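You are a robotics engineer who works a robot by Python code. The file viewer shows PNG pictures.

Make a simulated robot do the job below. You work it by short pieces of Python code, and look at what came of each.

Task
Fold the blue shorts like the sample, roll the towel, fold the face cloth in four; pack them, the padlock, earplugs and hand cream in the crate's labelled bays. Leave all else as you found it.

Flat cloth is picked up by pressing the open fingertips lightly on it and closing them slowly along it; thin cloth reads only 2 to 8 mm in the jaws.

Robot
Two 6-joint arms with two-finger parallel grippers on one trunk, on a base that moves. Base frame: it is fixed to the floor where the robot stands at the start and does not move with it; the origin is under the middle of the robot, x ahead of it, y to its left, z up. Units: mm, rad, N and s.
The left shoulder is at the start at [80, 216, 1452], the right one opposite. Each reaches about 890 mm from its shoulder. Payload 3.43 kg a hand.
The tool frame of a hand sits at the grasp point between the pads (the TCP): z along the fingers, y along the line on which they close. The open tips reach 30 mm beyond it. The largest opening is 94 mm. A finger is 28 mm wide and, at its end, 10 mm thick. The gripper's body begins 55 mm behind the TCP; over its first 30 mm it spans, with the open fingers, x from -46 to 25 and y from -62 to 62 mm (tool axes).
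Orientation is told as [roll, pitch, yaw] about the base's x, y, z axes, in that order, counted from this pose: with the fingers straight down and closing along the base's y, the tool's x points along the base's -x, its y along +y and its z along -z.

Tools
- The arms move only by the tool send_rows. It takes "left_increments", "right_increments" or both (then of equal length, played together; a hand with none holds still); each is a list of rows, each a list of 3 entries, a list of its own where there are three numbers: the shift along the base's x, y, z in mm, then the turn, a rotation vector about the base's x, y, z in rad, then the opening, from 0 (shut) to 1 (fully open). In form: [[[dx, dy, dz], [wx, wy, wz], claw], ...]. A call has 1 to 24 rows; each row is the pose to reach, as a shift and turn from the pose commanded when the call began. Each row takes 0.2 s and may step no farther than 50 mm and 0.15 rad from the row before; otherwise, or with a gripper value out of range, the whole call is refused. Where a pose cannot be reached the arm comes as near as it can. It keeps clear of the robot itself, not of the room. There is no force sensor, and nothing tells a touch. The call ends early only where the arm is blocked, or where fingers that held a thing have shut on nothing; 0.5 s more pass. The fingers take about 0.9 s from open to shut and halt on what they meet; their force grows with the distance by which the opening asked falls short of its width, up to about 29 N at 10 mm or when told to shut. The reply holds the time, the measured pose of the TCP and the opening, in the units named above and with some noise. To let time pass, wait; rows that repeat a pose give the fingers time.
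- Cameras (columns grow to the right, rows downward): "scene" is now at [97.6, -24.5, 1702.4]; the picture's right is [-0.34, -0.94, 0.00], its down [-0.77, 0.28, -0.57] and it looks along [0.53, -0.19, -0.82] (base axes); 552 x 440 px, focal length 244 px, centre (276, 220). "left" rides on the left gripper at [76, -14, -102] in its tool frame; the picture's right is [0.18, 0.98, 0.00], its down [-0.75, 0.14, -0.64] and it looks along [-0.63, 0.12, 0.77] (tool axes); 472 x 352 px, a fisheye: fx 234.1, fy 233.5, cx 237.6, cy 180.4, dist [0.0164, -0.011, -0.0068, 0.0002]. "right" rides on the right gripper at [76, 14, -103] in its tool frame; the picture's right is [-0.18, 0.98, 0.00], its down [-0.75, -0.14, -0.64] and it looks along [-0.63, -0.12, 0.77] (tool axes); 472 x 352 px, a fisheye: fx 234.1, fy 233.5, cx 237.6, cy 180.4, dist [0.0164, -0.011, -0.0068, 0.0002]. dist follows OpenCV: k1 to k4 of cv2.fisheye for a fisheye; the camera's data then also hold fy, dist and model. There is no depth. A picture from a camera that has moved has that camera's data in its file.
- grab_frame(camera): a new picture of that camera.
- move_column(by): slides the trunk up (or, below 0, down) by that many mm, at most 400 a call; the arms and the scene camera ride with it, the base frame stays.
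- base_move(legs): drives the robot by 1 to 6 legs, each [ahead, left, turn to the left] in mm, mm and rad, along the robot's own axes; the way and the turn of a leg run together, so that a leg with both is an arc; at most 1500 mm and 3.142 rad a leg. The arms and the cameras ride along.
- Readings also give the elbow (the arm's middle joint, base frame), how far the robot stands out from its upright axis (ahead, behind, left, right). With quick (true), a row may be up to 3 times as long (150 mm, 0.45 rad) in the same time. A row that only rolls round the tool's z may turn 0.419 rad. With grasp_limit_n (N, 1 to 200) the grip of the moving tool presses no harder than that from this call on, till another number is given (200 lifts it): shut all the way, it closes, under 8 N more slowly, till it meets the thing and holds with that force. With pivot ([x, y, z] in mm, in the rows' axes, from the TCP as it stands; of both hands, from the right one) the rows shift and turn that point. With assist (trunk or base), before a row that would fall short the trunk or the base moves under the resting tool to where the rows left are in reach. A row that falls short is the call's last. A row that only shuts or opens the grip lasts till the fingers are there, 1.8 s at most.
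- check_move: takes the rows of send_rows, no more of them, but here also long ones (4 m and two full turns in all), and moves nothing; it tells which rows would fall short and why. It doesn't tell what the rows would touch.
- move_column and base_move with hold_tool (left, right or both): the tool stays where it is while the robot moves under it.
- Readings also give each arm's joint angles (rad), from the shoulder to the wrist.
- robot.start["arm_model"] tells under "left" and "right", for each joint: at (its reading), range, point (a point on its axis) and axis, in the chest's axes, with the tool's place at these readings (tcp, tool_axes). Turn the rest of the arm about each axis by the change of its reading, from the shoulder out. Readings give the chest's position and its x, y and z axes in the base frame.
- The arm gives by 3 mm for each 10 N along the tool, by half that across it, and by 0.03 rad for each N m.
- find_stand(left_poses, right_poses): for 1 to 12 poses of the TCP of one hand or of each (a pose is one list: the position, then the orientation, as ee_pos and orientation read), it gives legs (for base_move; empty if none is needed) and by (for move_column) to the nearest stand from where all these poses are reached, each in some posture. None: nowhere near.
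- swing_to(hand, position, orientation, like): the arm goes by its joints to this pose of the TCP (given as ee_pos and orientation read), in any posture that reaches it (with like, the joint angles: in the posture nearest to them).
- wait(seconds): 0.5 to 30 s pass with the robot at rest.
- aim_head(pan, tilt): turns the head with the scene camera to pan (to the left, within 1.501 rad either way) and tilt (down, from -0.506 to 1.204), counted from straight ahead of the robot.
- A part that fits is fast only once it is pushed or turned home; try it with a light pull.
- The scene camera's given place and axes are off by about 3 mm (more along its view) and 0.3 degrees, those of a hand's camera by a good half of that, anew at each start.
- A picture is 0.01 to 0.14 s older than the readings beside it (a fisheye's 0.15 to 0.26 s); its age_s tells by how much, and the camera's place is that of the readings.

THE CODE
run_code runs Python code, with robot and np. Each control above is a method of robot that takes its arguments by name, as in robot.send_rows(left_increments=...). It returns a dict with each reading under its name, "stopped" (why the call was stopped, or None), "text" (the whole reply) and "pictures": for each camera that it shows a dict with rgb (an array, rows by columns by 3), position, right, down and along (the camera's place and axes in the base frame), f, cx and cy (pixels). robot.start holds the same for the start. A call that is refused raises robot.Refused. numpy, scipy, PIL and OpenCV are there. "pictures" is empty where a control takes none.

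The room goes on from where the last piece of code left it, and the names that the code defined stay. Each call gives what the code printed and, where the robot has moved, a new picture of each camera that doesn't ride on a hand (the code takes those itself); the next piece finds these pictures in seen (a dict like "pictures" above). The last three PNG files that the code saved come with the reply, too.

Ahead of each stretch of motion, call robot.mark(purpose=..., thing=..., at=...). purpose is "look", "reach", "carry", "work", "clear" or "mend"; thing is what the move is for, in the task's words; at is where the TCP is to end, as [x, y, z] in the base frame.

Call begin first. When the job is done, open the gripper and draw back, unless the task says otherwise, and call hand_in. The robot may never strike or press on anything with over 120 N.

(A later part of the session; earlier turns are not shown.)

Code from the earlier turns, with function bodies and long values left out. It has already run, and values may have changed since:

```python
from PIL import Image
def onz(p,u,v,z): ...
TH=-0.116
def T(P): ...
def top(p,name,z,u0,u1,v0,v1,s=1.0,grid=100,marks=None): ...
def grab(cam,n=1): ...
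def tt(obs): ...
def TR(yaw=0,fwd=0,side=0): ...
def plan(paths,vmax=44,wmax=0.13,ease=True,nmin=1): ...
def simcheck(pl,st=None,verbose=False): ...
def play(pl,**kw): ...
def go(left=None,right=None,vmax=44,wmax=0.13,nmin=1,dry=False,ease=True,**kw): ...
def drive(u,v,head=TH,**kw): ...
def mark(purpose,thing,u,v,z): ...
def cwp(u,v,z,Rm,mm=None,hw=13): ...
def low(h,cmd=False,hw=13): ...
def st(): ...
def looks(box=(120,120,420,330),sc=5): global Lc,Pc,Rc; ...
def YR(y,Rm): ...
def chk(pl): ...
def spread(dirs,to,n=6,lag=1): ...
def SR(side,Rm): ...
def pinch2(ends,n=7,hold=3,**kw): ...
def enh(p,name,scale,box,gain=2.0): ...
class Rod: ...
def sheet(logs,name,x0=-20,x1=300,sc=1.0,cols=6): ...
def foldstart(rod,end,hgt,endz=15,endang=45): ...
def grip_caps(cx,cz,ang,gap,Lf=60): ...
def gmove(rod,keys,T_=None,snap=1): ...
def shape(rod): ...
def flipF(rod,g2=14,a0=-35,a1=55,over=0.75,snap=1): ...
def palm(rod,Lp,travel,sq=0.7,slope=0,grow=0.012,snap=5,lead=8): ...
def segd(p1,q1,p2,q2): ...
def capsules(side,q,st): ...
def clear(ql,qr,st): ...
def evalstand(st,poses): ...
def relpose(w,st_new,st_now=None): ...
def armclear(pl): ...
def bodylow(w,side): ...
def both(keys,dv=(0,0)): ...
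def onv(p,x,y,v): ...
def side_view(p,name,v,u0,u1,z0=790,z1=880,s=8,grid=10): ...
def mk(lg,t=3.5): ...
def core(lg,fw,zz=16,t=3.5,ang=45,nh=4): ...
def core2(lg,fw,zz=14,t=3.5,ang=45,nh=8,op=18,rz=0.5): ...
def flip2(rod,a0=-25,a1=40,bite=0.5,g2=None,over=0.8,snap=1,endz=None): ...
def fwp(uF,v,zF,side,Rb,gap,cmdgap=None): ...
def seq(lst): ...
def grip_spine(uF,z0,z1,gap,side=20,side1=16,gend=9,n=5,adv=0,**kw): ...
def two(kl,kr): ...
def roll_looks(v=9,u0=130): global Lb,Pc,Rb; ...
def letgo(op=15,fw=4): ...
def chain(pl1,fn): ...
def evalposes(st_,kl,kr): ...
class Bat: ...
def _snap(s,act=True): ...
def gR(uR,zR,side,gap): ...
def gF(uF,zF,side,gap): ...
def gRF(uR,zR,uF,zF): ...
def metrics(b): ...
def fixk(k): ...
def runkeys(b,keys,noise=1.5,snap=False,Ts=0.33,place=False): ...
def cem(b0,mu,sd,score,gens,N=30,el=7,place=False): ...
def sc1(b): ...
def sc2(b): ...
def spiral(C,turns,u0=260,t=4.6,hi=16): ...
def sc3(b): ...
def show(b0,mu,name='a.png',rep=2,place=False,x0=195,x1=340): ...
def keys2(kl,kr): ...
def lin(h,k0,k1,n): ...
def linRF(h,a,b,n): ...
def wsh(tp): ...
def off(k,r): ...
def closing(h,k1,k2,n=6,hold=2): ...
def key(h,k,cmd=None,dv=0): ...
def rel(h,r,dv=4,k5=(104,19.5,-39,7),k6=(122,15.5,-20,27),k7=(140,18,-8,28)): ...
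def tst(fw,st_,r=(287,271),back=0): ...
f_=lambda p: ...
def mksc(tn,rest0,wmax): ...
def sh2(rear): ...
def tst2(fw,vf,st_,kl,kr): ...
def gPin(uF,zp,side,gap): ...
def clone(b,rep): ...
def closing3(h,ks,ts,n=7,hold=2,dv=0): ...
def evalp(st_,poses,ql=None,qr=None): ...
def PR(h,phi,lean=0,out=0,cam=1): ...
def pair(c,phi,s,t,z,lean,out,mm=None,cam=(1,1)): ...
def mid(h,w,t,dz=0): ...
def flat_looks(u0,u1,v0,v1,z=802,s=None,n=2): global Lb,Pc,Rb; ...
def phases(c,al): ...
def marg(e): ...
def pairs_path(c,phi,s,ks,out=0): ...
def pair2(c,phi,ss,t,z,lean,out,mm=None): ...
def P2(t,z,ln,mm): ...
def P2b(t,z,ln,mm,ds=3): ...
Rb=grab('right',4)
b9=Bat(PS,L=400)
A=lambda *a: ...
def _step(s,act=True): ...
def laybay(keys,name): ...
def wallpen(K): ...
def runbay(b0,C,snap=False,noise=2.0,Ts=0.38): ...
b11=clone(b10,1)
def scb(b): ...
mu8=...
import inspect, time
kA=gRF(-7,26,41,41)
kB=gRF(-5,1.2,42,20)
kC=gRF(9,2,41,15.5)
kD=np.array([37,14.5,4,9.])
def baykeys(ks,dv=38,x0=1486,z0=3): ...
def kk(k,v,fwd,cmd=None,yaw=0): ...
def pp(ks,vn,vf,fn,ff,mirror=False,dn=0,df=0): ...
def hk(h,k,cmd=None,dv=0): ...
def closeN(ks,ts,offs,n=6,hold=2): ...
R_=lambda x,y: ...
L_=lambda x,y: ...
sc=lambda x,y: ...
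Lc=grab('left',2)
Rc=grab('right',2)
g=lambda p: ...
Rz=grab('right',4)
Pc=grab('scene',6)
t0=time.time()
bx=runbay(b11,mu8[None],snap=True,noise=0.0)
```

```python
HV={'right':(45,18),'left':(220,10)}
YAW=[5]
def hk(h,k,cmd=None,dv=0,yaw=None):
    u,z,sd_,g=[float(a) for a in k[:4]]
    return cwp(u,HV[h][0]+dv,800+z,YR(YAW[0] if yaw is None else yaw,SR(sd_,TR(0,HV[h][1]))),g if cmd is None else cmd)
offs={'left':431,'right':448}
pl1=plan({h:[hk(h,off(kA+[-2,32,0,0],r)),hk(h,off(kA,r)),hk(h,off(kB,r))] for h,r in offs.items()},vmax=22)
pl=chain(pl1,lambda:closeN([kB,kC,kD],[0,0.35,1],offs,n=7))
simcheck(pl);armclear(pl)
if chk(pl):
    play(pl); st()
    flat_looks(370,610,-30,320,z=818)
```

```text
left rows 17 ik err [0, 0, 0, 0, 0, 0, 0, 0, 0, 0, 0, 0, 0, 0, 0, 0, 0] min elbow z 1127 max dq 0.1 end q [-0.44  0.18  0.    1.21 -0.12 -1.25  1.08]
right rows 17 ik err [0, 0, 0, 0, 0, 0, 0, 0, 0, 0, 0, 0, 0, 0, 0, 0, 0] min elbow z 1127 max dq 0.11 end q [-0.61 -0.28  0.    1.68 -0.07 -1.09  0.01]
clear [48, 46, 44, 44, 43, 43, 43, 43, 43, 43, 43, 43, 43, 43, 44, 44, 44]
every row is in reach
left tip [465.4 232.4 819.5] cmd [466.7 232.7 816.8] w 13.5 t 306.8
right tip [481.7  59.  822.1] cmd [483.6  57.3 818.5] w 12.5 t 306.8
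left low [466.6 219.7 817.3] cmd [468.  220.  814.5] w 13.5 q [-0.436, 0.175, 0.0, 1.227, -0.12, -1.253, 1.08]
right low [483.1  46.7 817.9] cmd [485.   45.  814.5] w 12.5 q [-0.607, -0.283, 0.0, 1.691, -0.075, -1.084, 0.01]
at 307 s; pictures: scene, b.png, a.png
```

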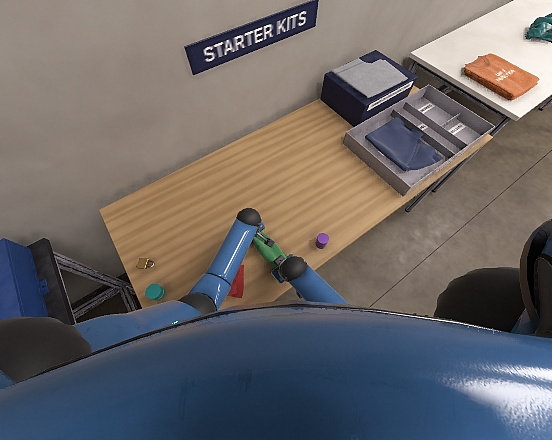

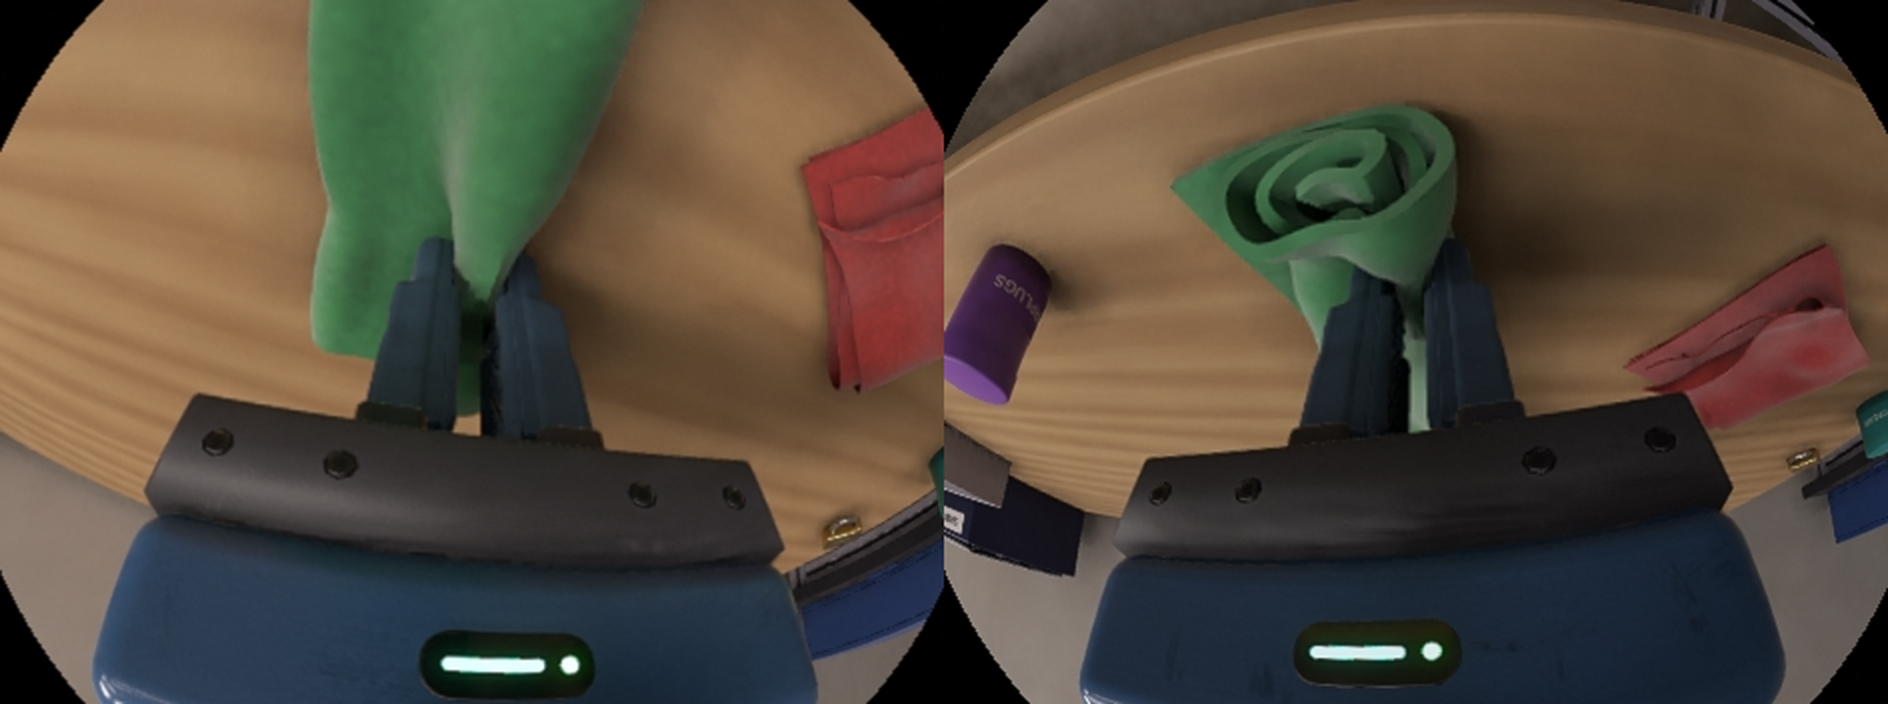

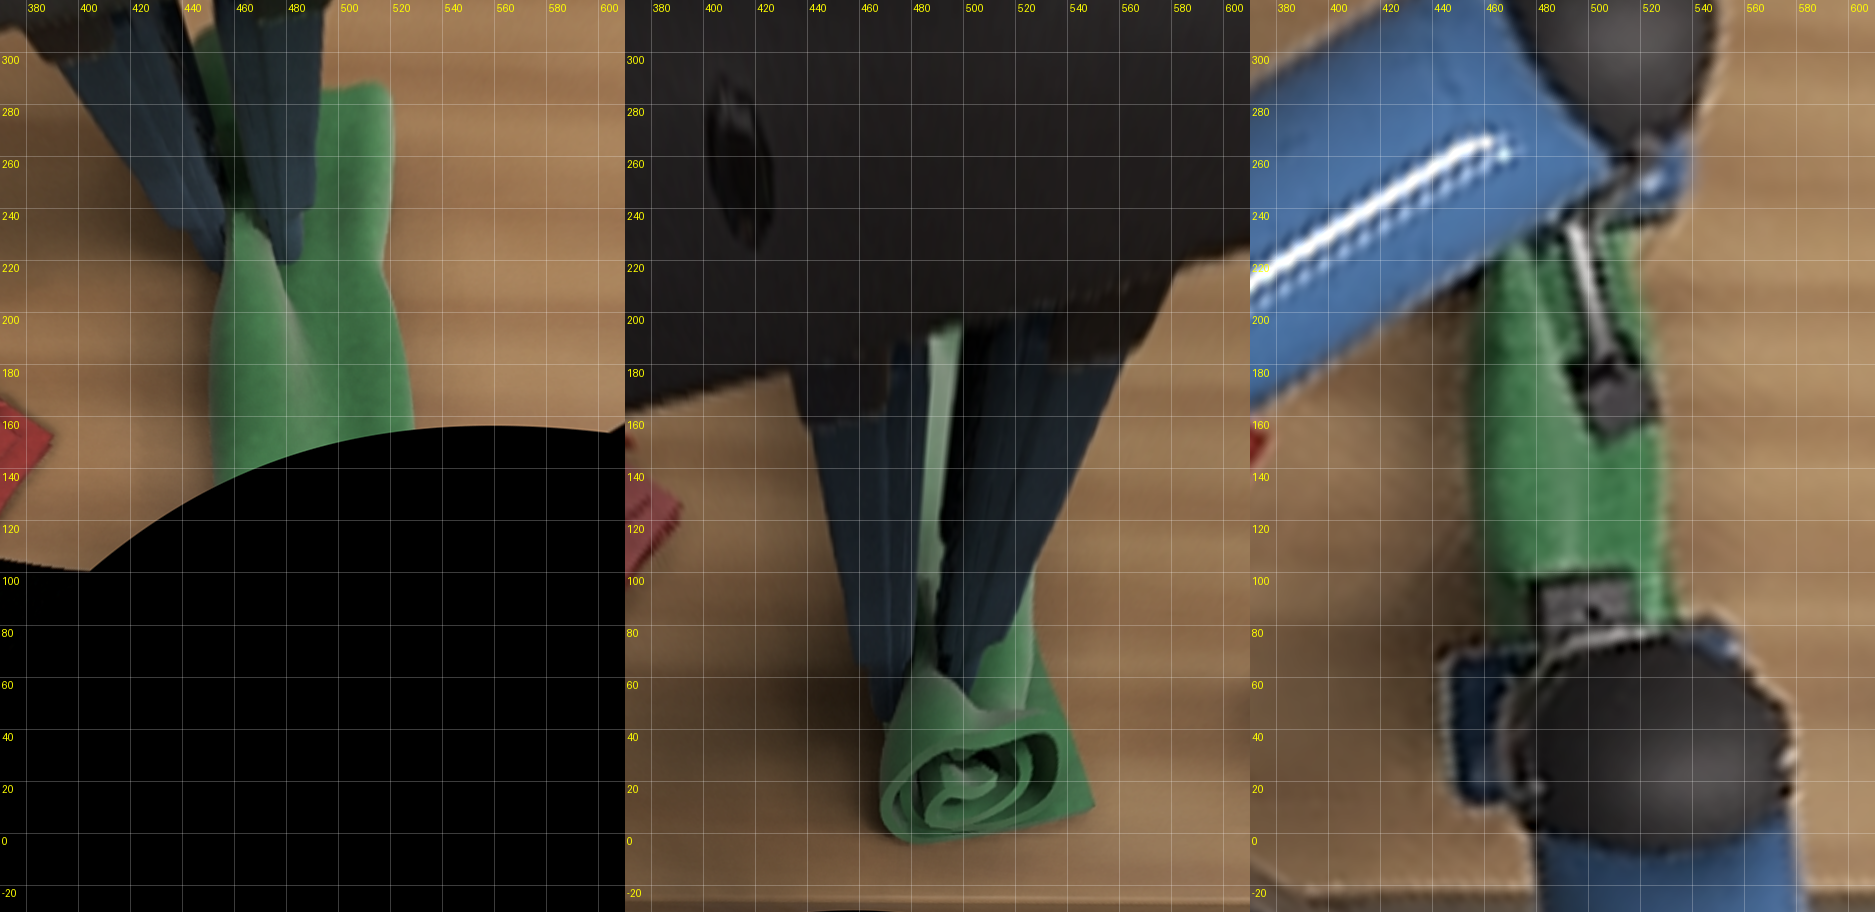

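```python
BK=np.array([(80,195,6,5),(76,93,6,5),(53,74,2,5),(20,49.5,-12,5),(46,40,-32,5),(61,35,-27.5,5),(71,68,-16,28),(75,150,-5,28)])+[1486,5,0,0]
for dv in (40,55):
  ps=[(hk('left',k,0,dv,0),hk('right',k,0,dv,0)) for k in BK]
  for st_ in [(1340,-235,-0.52,1490),(1370,-235,-0.52,1490),(1400,-235,-0.52,1490),(1370,-235,-0.52,1460),(1360,-235,-0.62,1490),(1400,-235,-0.62,1490)]:
    print(dv,st_,evalp(st_,ps))
```

```text
40 (1340, -235, -0.52, 1490) None
40 (1370, -235, -0.52, 1490) (42, 0.25, 0.22, -0.46, -0.33, 1.89)
40 (1400, -235, -0.52, 1490) (41, 0.23, 0.65, -0.43, -0.43, 2.01)
40 (1370, -235, -0.52, 1460) (42, 0.16, 0.65, -0.46, -0.33, 2.0)
40 (1360, -235, -0.62, 1490) (43, 0.23, 0.52, -0.37, -0.4, 1.94)
40 (1400, -235, -0.62, 1490) (38, 0.21, 0.84, -0.33, -0.52, 2.04)
55 (1340, -235, -0.52, 1490) None
55 (1370, -235, -0.52, 1490) None
55 (1400, -235, -0.52, 1490) (39, 0.24, 0.54, -0.4, -0.44, 2.01)
55 (1370, -235, -0.52, 1460) (39, 0.17, 0.55, -0.44, -0.34, 2.01)
55 (1360, -235, -0.62, 1490) (43, 0.24, 0.36, -0.35, -0.41, 1.93)
55 (1400, -235, -0.62, 1490) (36, 0.22, 0.77, -0.3, -0.53, 2.05)
at 307 s; pictures: none, as the robot has not moved
```

```python
mark('carry','towel',1540,190,870)
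pl=go(left=[hk('left',(469,60,3,9),0,0,5),hk('left',(466,125,2,9),0,12,3),hk('left',(455,200,6,9),0,52,0)],
      right=[hk('right',(485,60,3,9),0,0,5),hk('right',(476,125,2,9),0,12,3),hk('right',(455,200,6,9),0,52,0)],vmax=28,dry=True); armclear(pl)
if chk(pl):
    play(pl); st(); YAW[0]=0
    looks((150,120,400,330),6)
```

```text
left rows 9 ik err [0, 0, 0, 0, 0, 0, 0, 0, 0] min elbow z 1139 max dq 0.09 end q [-0.31  0.23  0.    1.74 -0.06 -1.77  0.82]
right rows 9 ik err [0, 0, 0, 0, 0, 0, 0, 0, 0] min elbow z 1126 max dq 0.09 end q [-0.73 -0.11  0.    2.11 -0.16 -1.71  0.14]
clear [43, 44, 44, 43, 43, 43, 43, 43, 43]
every row is in reach
left tip [ 453.5  285.2 1003.1] cmd [ 454.8  284.8 1002.2] w 13.5 t 309.1
right tip [ 453.6  109.9 1004.1] cmd [ 454.6  109.4 1004. ] w 12.2 t 309.1
left low [ 453.7  272.4 1000.9] cmd [ 455.  272. 1000.] w 13.5 q [-0.3, 0.218, 0.0, 1.752, -0.056, -1.773, 0.815]
right low [ 454.    97.5 1000.1] cmd [ 455.   97. 1000.] w 12.2 q [-0.731, -0.108, 0.0, 2.115, -0.161, -1.716, 0.141]
at 311 s; pictures: scene, a.png, b.png
```

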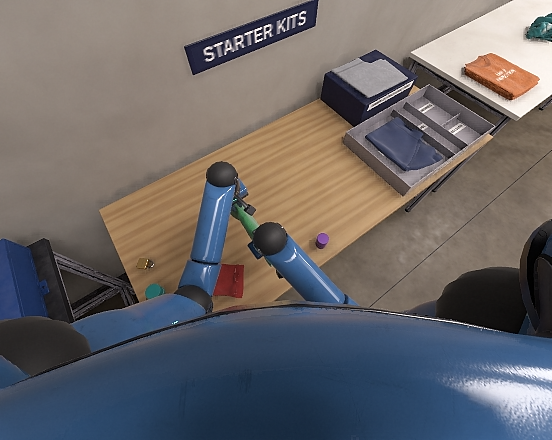

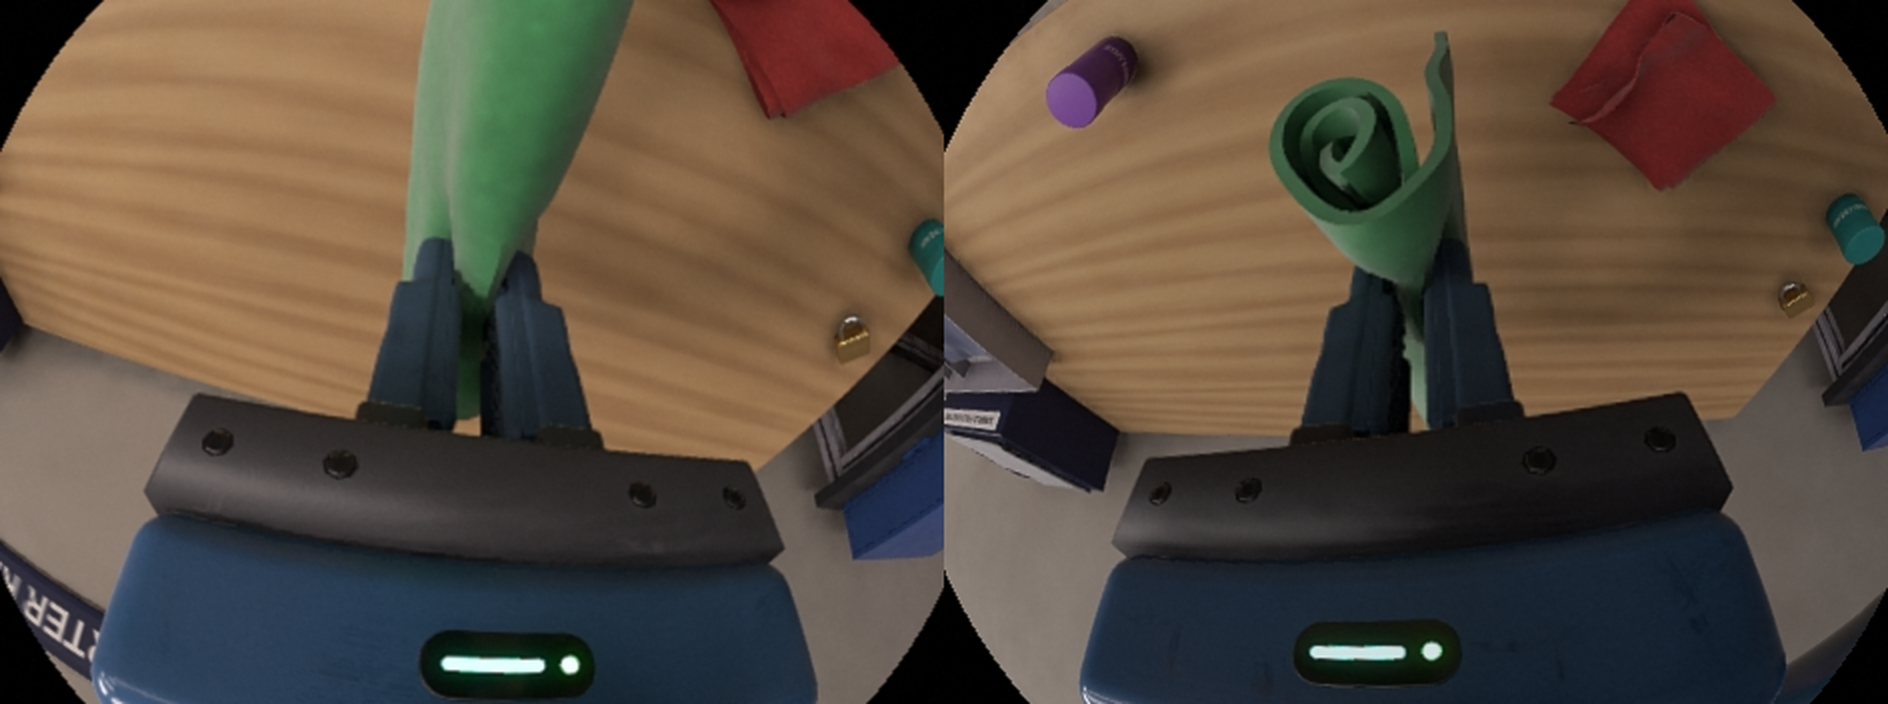

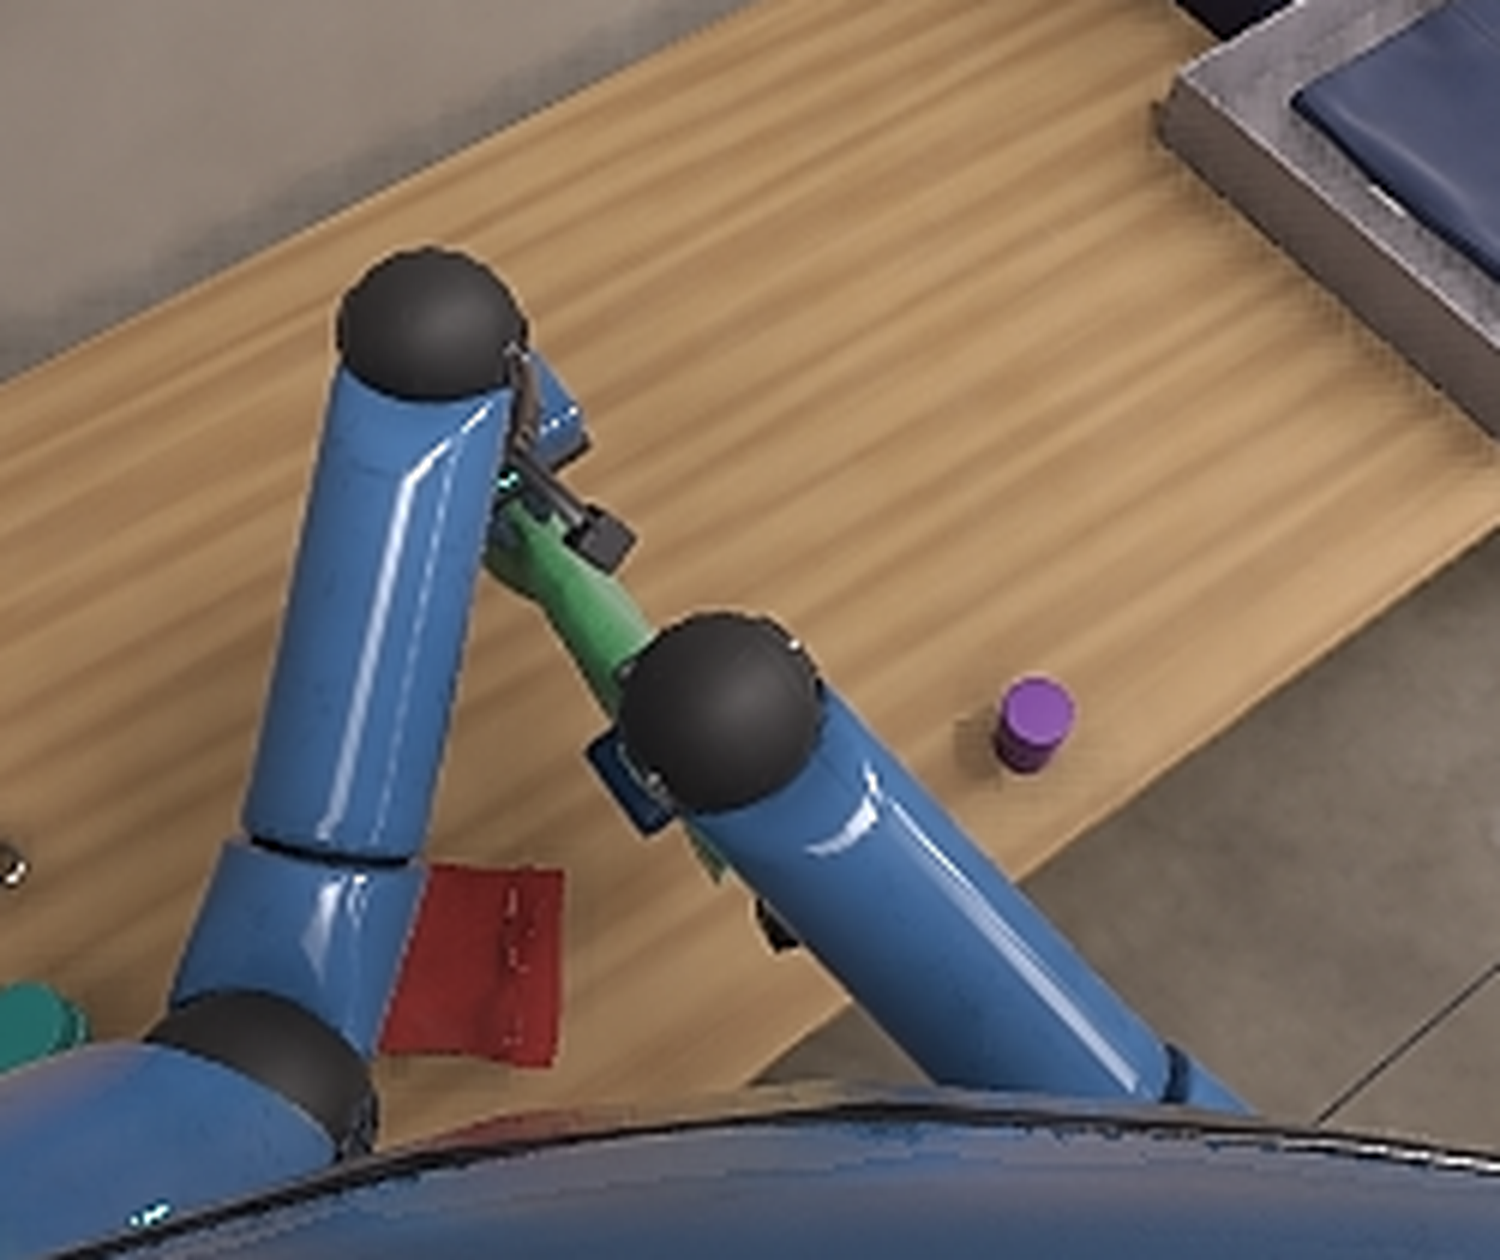

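```python
print('tail corner',tt([(Pc,150+720/6,120+882/6),R_(1441,33)]))
drive(1376,-222,TH-0.55)
st(); looks((170,120,420,330),6)
side_view(Rc,'c.png',low('right')[1]-42,int(low('right')[0])//10*10-50,int(low('right')[0])//10*10+70,890,1030,s=7);
```

```text
tail corner (array([442.3,  67.5, 891.5]), array([1.9, 1.9]))
base None [1374.557 -236.901   -0.562 1490.   ] t 317.7
left low [1581.3  246.   999.8] cmd [1581.3  246.   999.8] w 13.5 q [-0.302, 0.216, 0.0, 1.751, -0.058, -1.77, 0.817]
right low [1574.1   71.9  999.7] cmd [1574.1   71.9  999.7] w 12.2 q [-0.733, -0.106, 0.0, 2.114, -0.162, -1.716, 0.148]
at 318 s; pictures: scene, a.png, b.png, c.png
```

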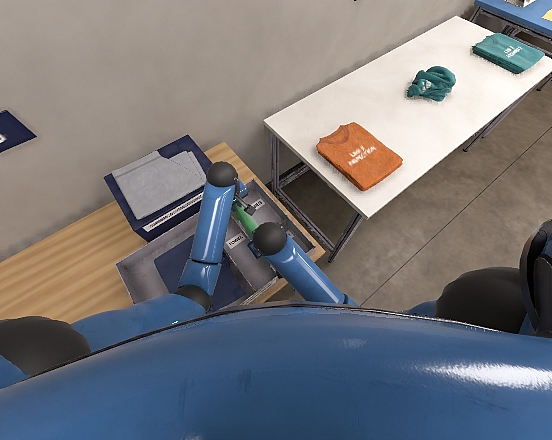

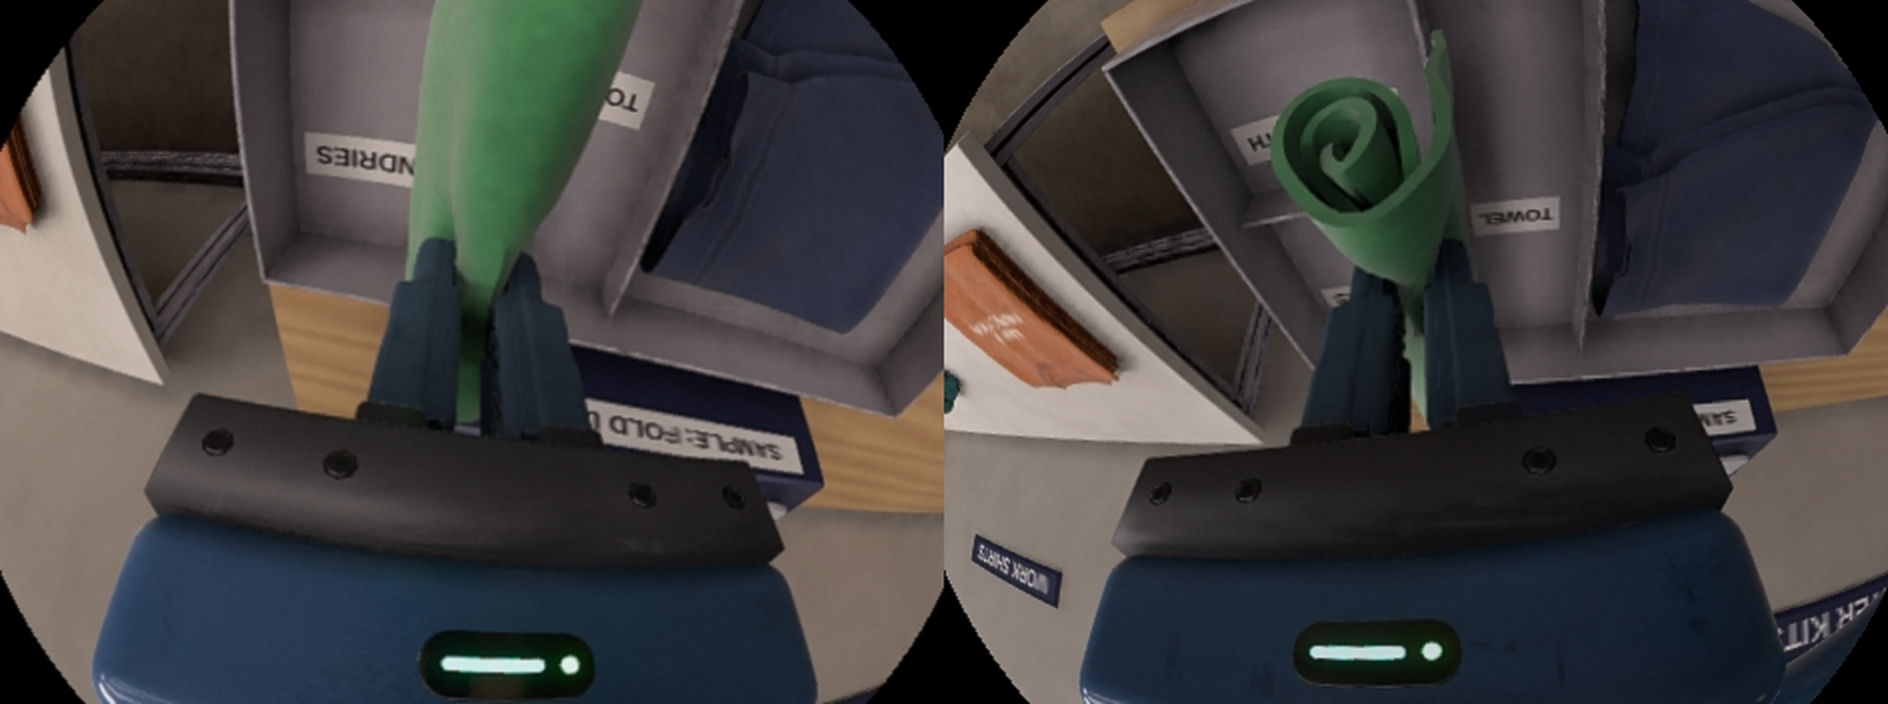

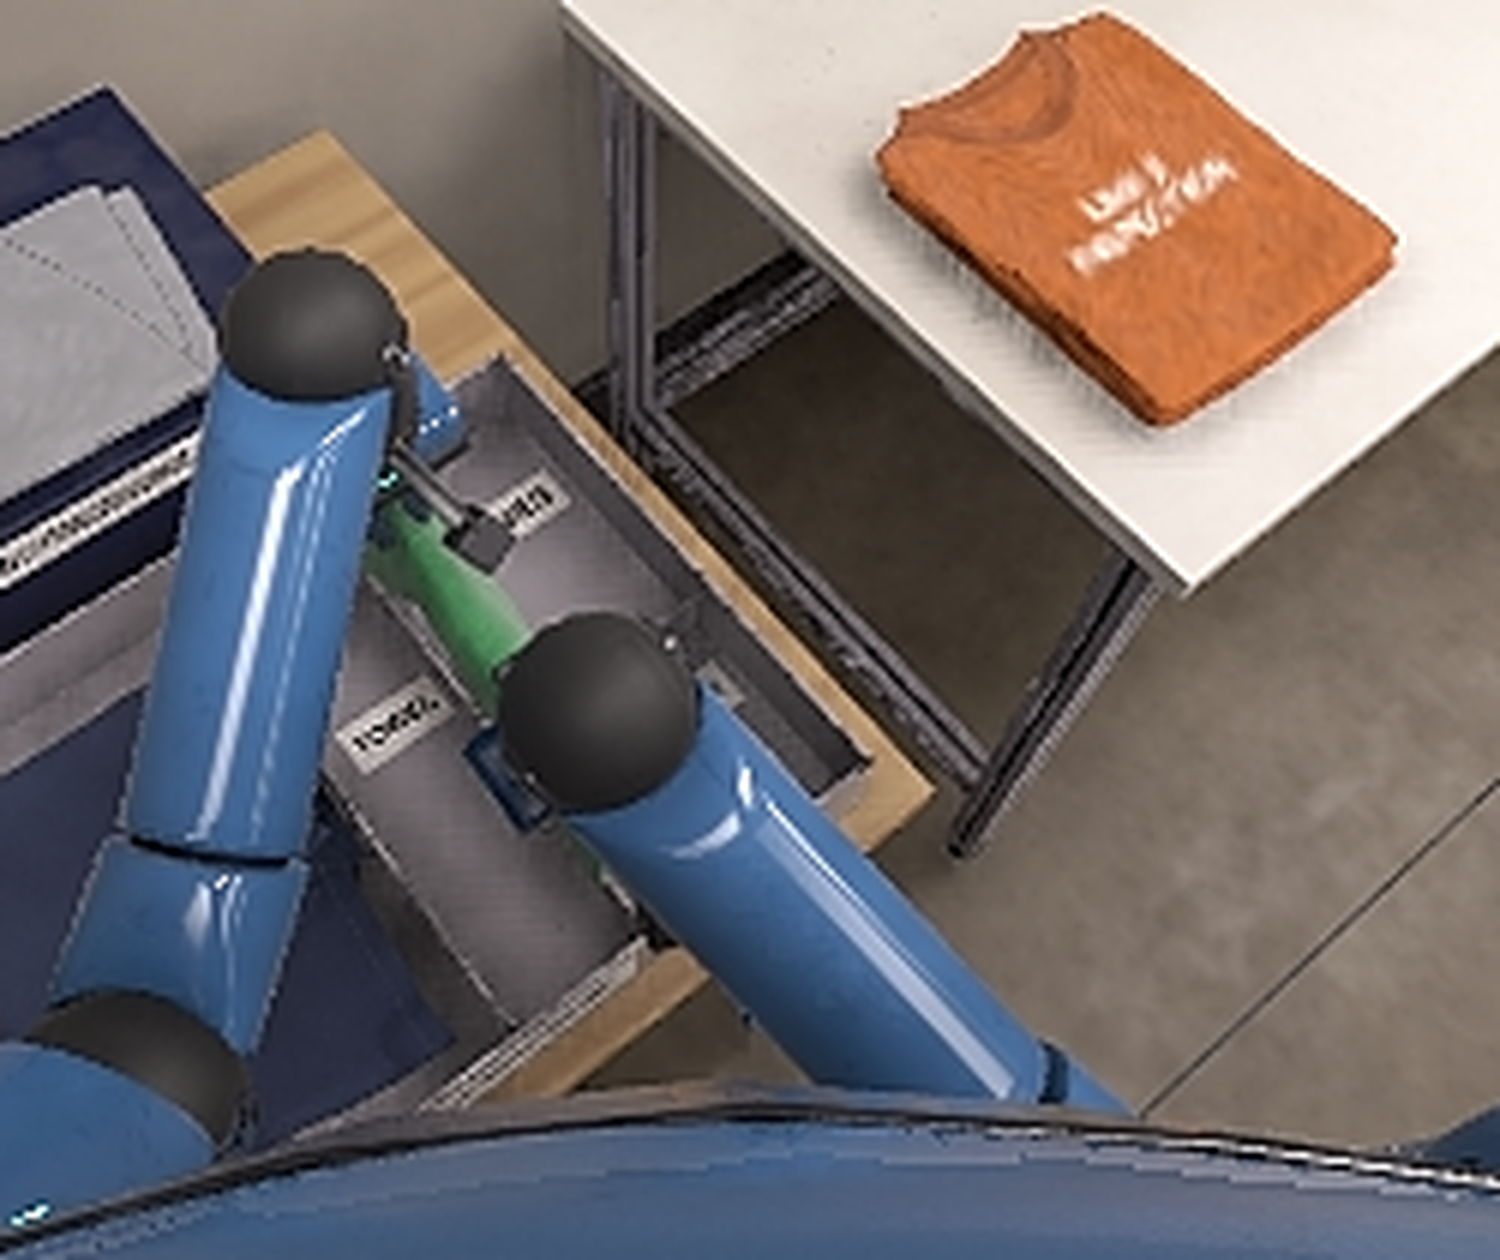

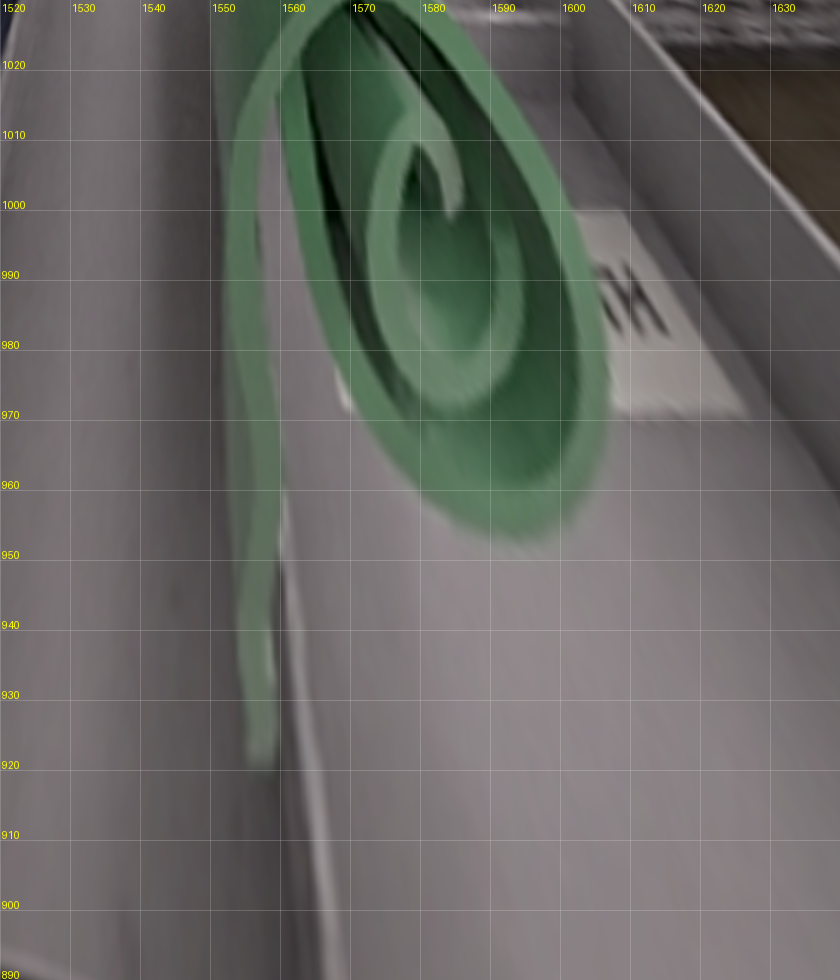

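```python
print('div1 far top',tt([L_(609,314),R_(1581,347)]))
for nm,o in (('div1 R',[R_(1581,347),R_(1597,200),R_(1604,60)]),('div1 L',[L_(609,314),L_(680,170),L_(742,10)]),('div2 R',[R_(1412,3),R_(1427,60)])):
    print(nm,[T(onz(*x,840)).round(1).tolist() for x in o])
print({k:getattr(v,'shape',None) for k,v in vars(b11).items()})
Image.fromarray(np.hstack([top(p,None,840,1420,1780,-20,420,1.75,20) for p in (Lc,Rc,Pc)])).save('a.png')
```

```text
div1 far top (array([1472.6,  399.3,  833.3]), array([0.1, 0.1]))
div1 R [[1474.4, 388.6, 840.0], [1473.3, 193.4, 840.0], [1471.6, 84.0, 840.0]]
div1 L [[1474.9, 393.8, 840.0], [1470.4, 261.2, 840.0], [1469.6, 148.1, 840.0]]
div2 R [[1573.4, 36.6, 840.0], [1573.0, 73.2, 840.0]]
{'K': None, 'n': None, 'ds': None, 't': None, 'P': None, 'B': (4,), 'mt': (4,), 'mc': (4,), 'mf': (4,), 'yl': (4,), 'x': (4, 41), 'v': (4, 41), 'th0': (4, 39), 'm': None, 'ks': None, 'kc': None, 'dt': None, 'k': None, 'st': (4, 41), 'sc': (4, 41, 40), 'sf': (2, 4, 81), 'ok': (41, 40), 'g': (4, 4), 'gap': (4,), 'log': None, 'Nf': (2, 4), 'A0': (2, 4), 'up0': (4,), 'Kk': (613,), 'I': (613,), 'J': (613,), 'ft': (613,), 'fi': (613,), 'fj': (613,), 'fe': (613,), 'mcp': (613,), 'th': (4, 39)}
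at 318 s; pictures: a.png
```

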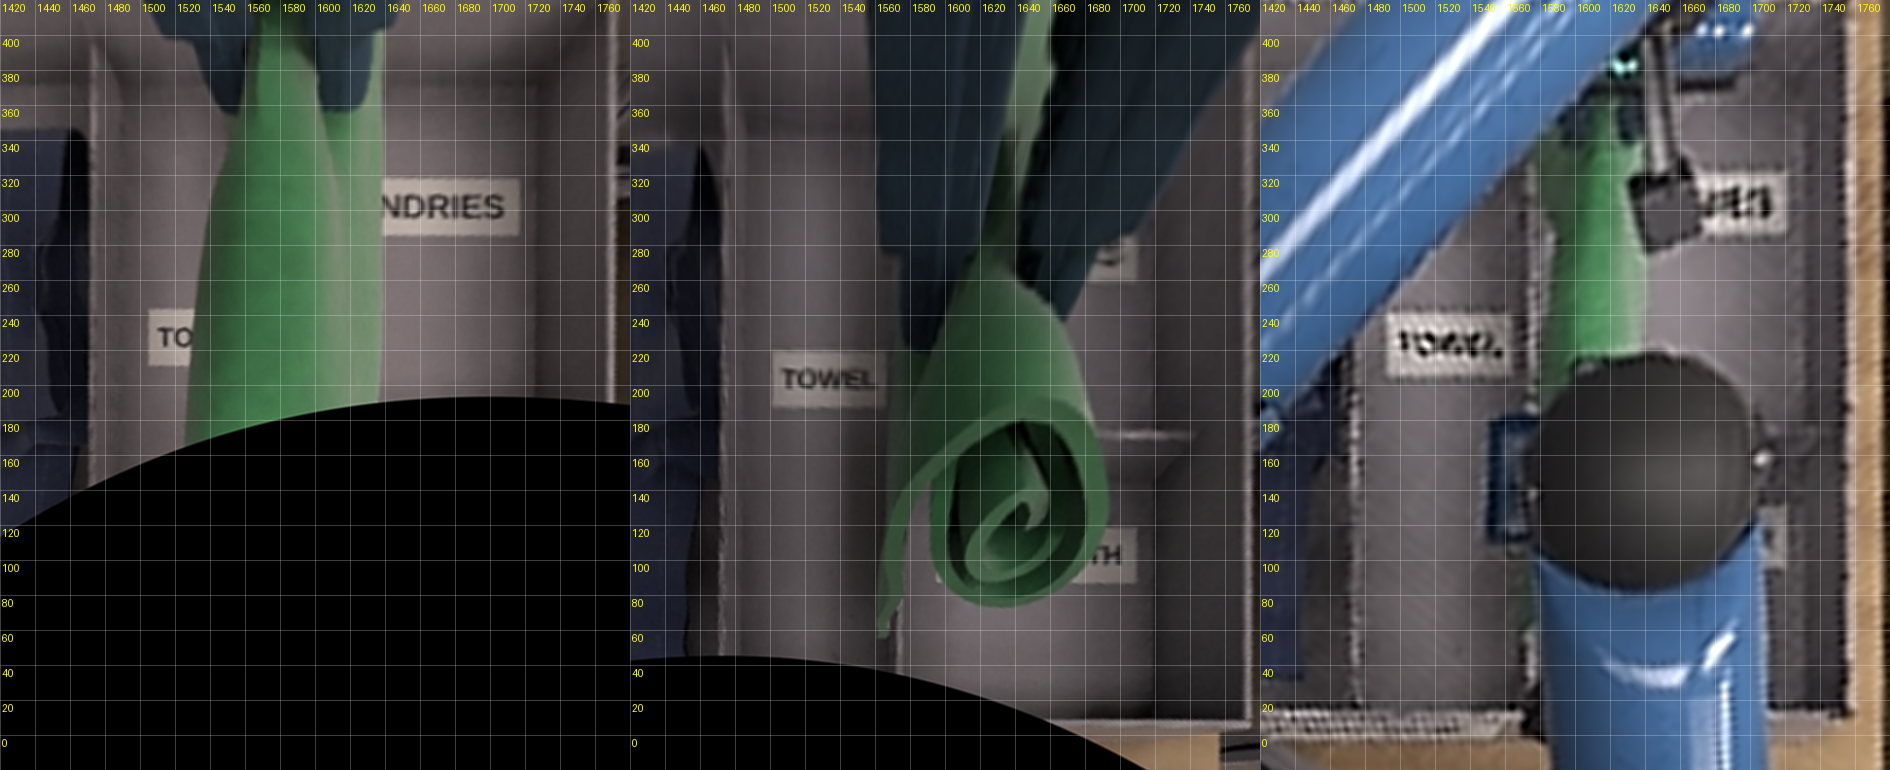

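```python
def cut(b,m):
    b=clone(b,1); n=b.n-m; c=Bat(b.P,L=(n-1)*b.ds,ds=b.ds,t=b.t)
    c.x=b.x[:,:n].copy(); c.v=b.v[:,:n].copy(); c.th0=b.th0[:,:n-2].copy(); c.st=b.st[:,:n].copy(); c.g=b.g.copy(); c.gap=b.gap.copy()
    c.sf=np.concatenate([b.sf[:,:,:n],b.sf[:,:,b.n:b.n+n-1]],2); c.sc=b.sc[:,:n,:n-1].copy(); c.A0,c.up0=c.fingers(); return c
bN=cut(b11,1); bF=cut(b11,3)
C1=mu8.copy()
C2=np.array([(78,86,5,5),(58,68,2,5),(20,47,-12,5),(44,39,-32,5),(60,34,-27.5,5),(60,38,-14,26),(70,68,-16,28)],float)
ims=[]
for nm,b_ in (('near',bN),('far',bF)):
    bx=runbay(b_,np.array([C1,C2]),snap=True,noise=0.0); bx.draw('t.png',sc=1.3,hh=90,x0=420,x1=590); print(nm);print(np.round(np.array(metrics(bx)),1)); ims.append(np.array(Image.open('t.png')))
Image.fromarray(ims[0]).save('a.png');Image.fromarray(ims[1]).save('b.png')
```

```text
near
[[ 3.   3.   3.   3.   3.   3.   3.   3. ]
 [87.8 87.1 81.4 82.8 87.5 87.2 82.3 82.4]
 [33.6 33.4 30.8 33.7 33.7 34.3 30.7 33.9]
 [ 0.3  0.1  0.3  0.1  0.4  0.2  0.2  0.5]
 [-0.1 -0.  -0.3 -0.1 -0.1 -0.1 -0.  -0.1]
 [40.  40.  30.  40.  40.  40.  40.  40. ]]
far
[[ 2.7  2.7  2.6  2.8  3.   2.9  2.6  3. ]
 [96.1 95.1 88.5 81.8 92.5 95.  88.4 82.8]
 [30.8 32.6 32.5 32.3 30.  33.  33.7 30.6]
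 [ 0.   0.   0.   0.   0.   0.   0.   0.2]
 [-2.2 -2.2 -2.2 -2.2 -2.2 -2.2 -2.2 -2.2]
 [ 0.   0.   0.  10.  20.  10.   0.  20. ]]
at 318 s; pictures: t.png, a.png, b.png
```

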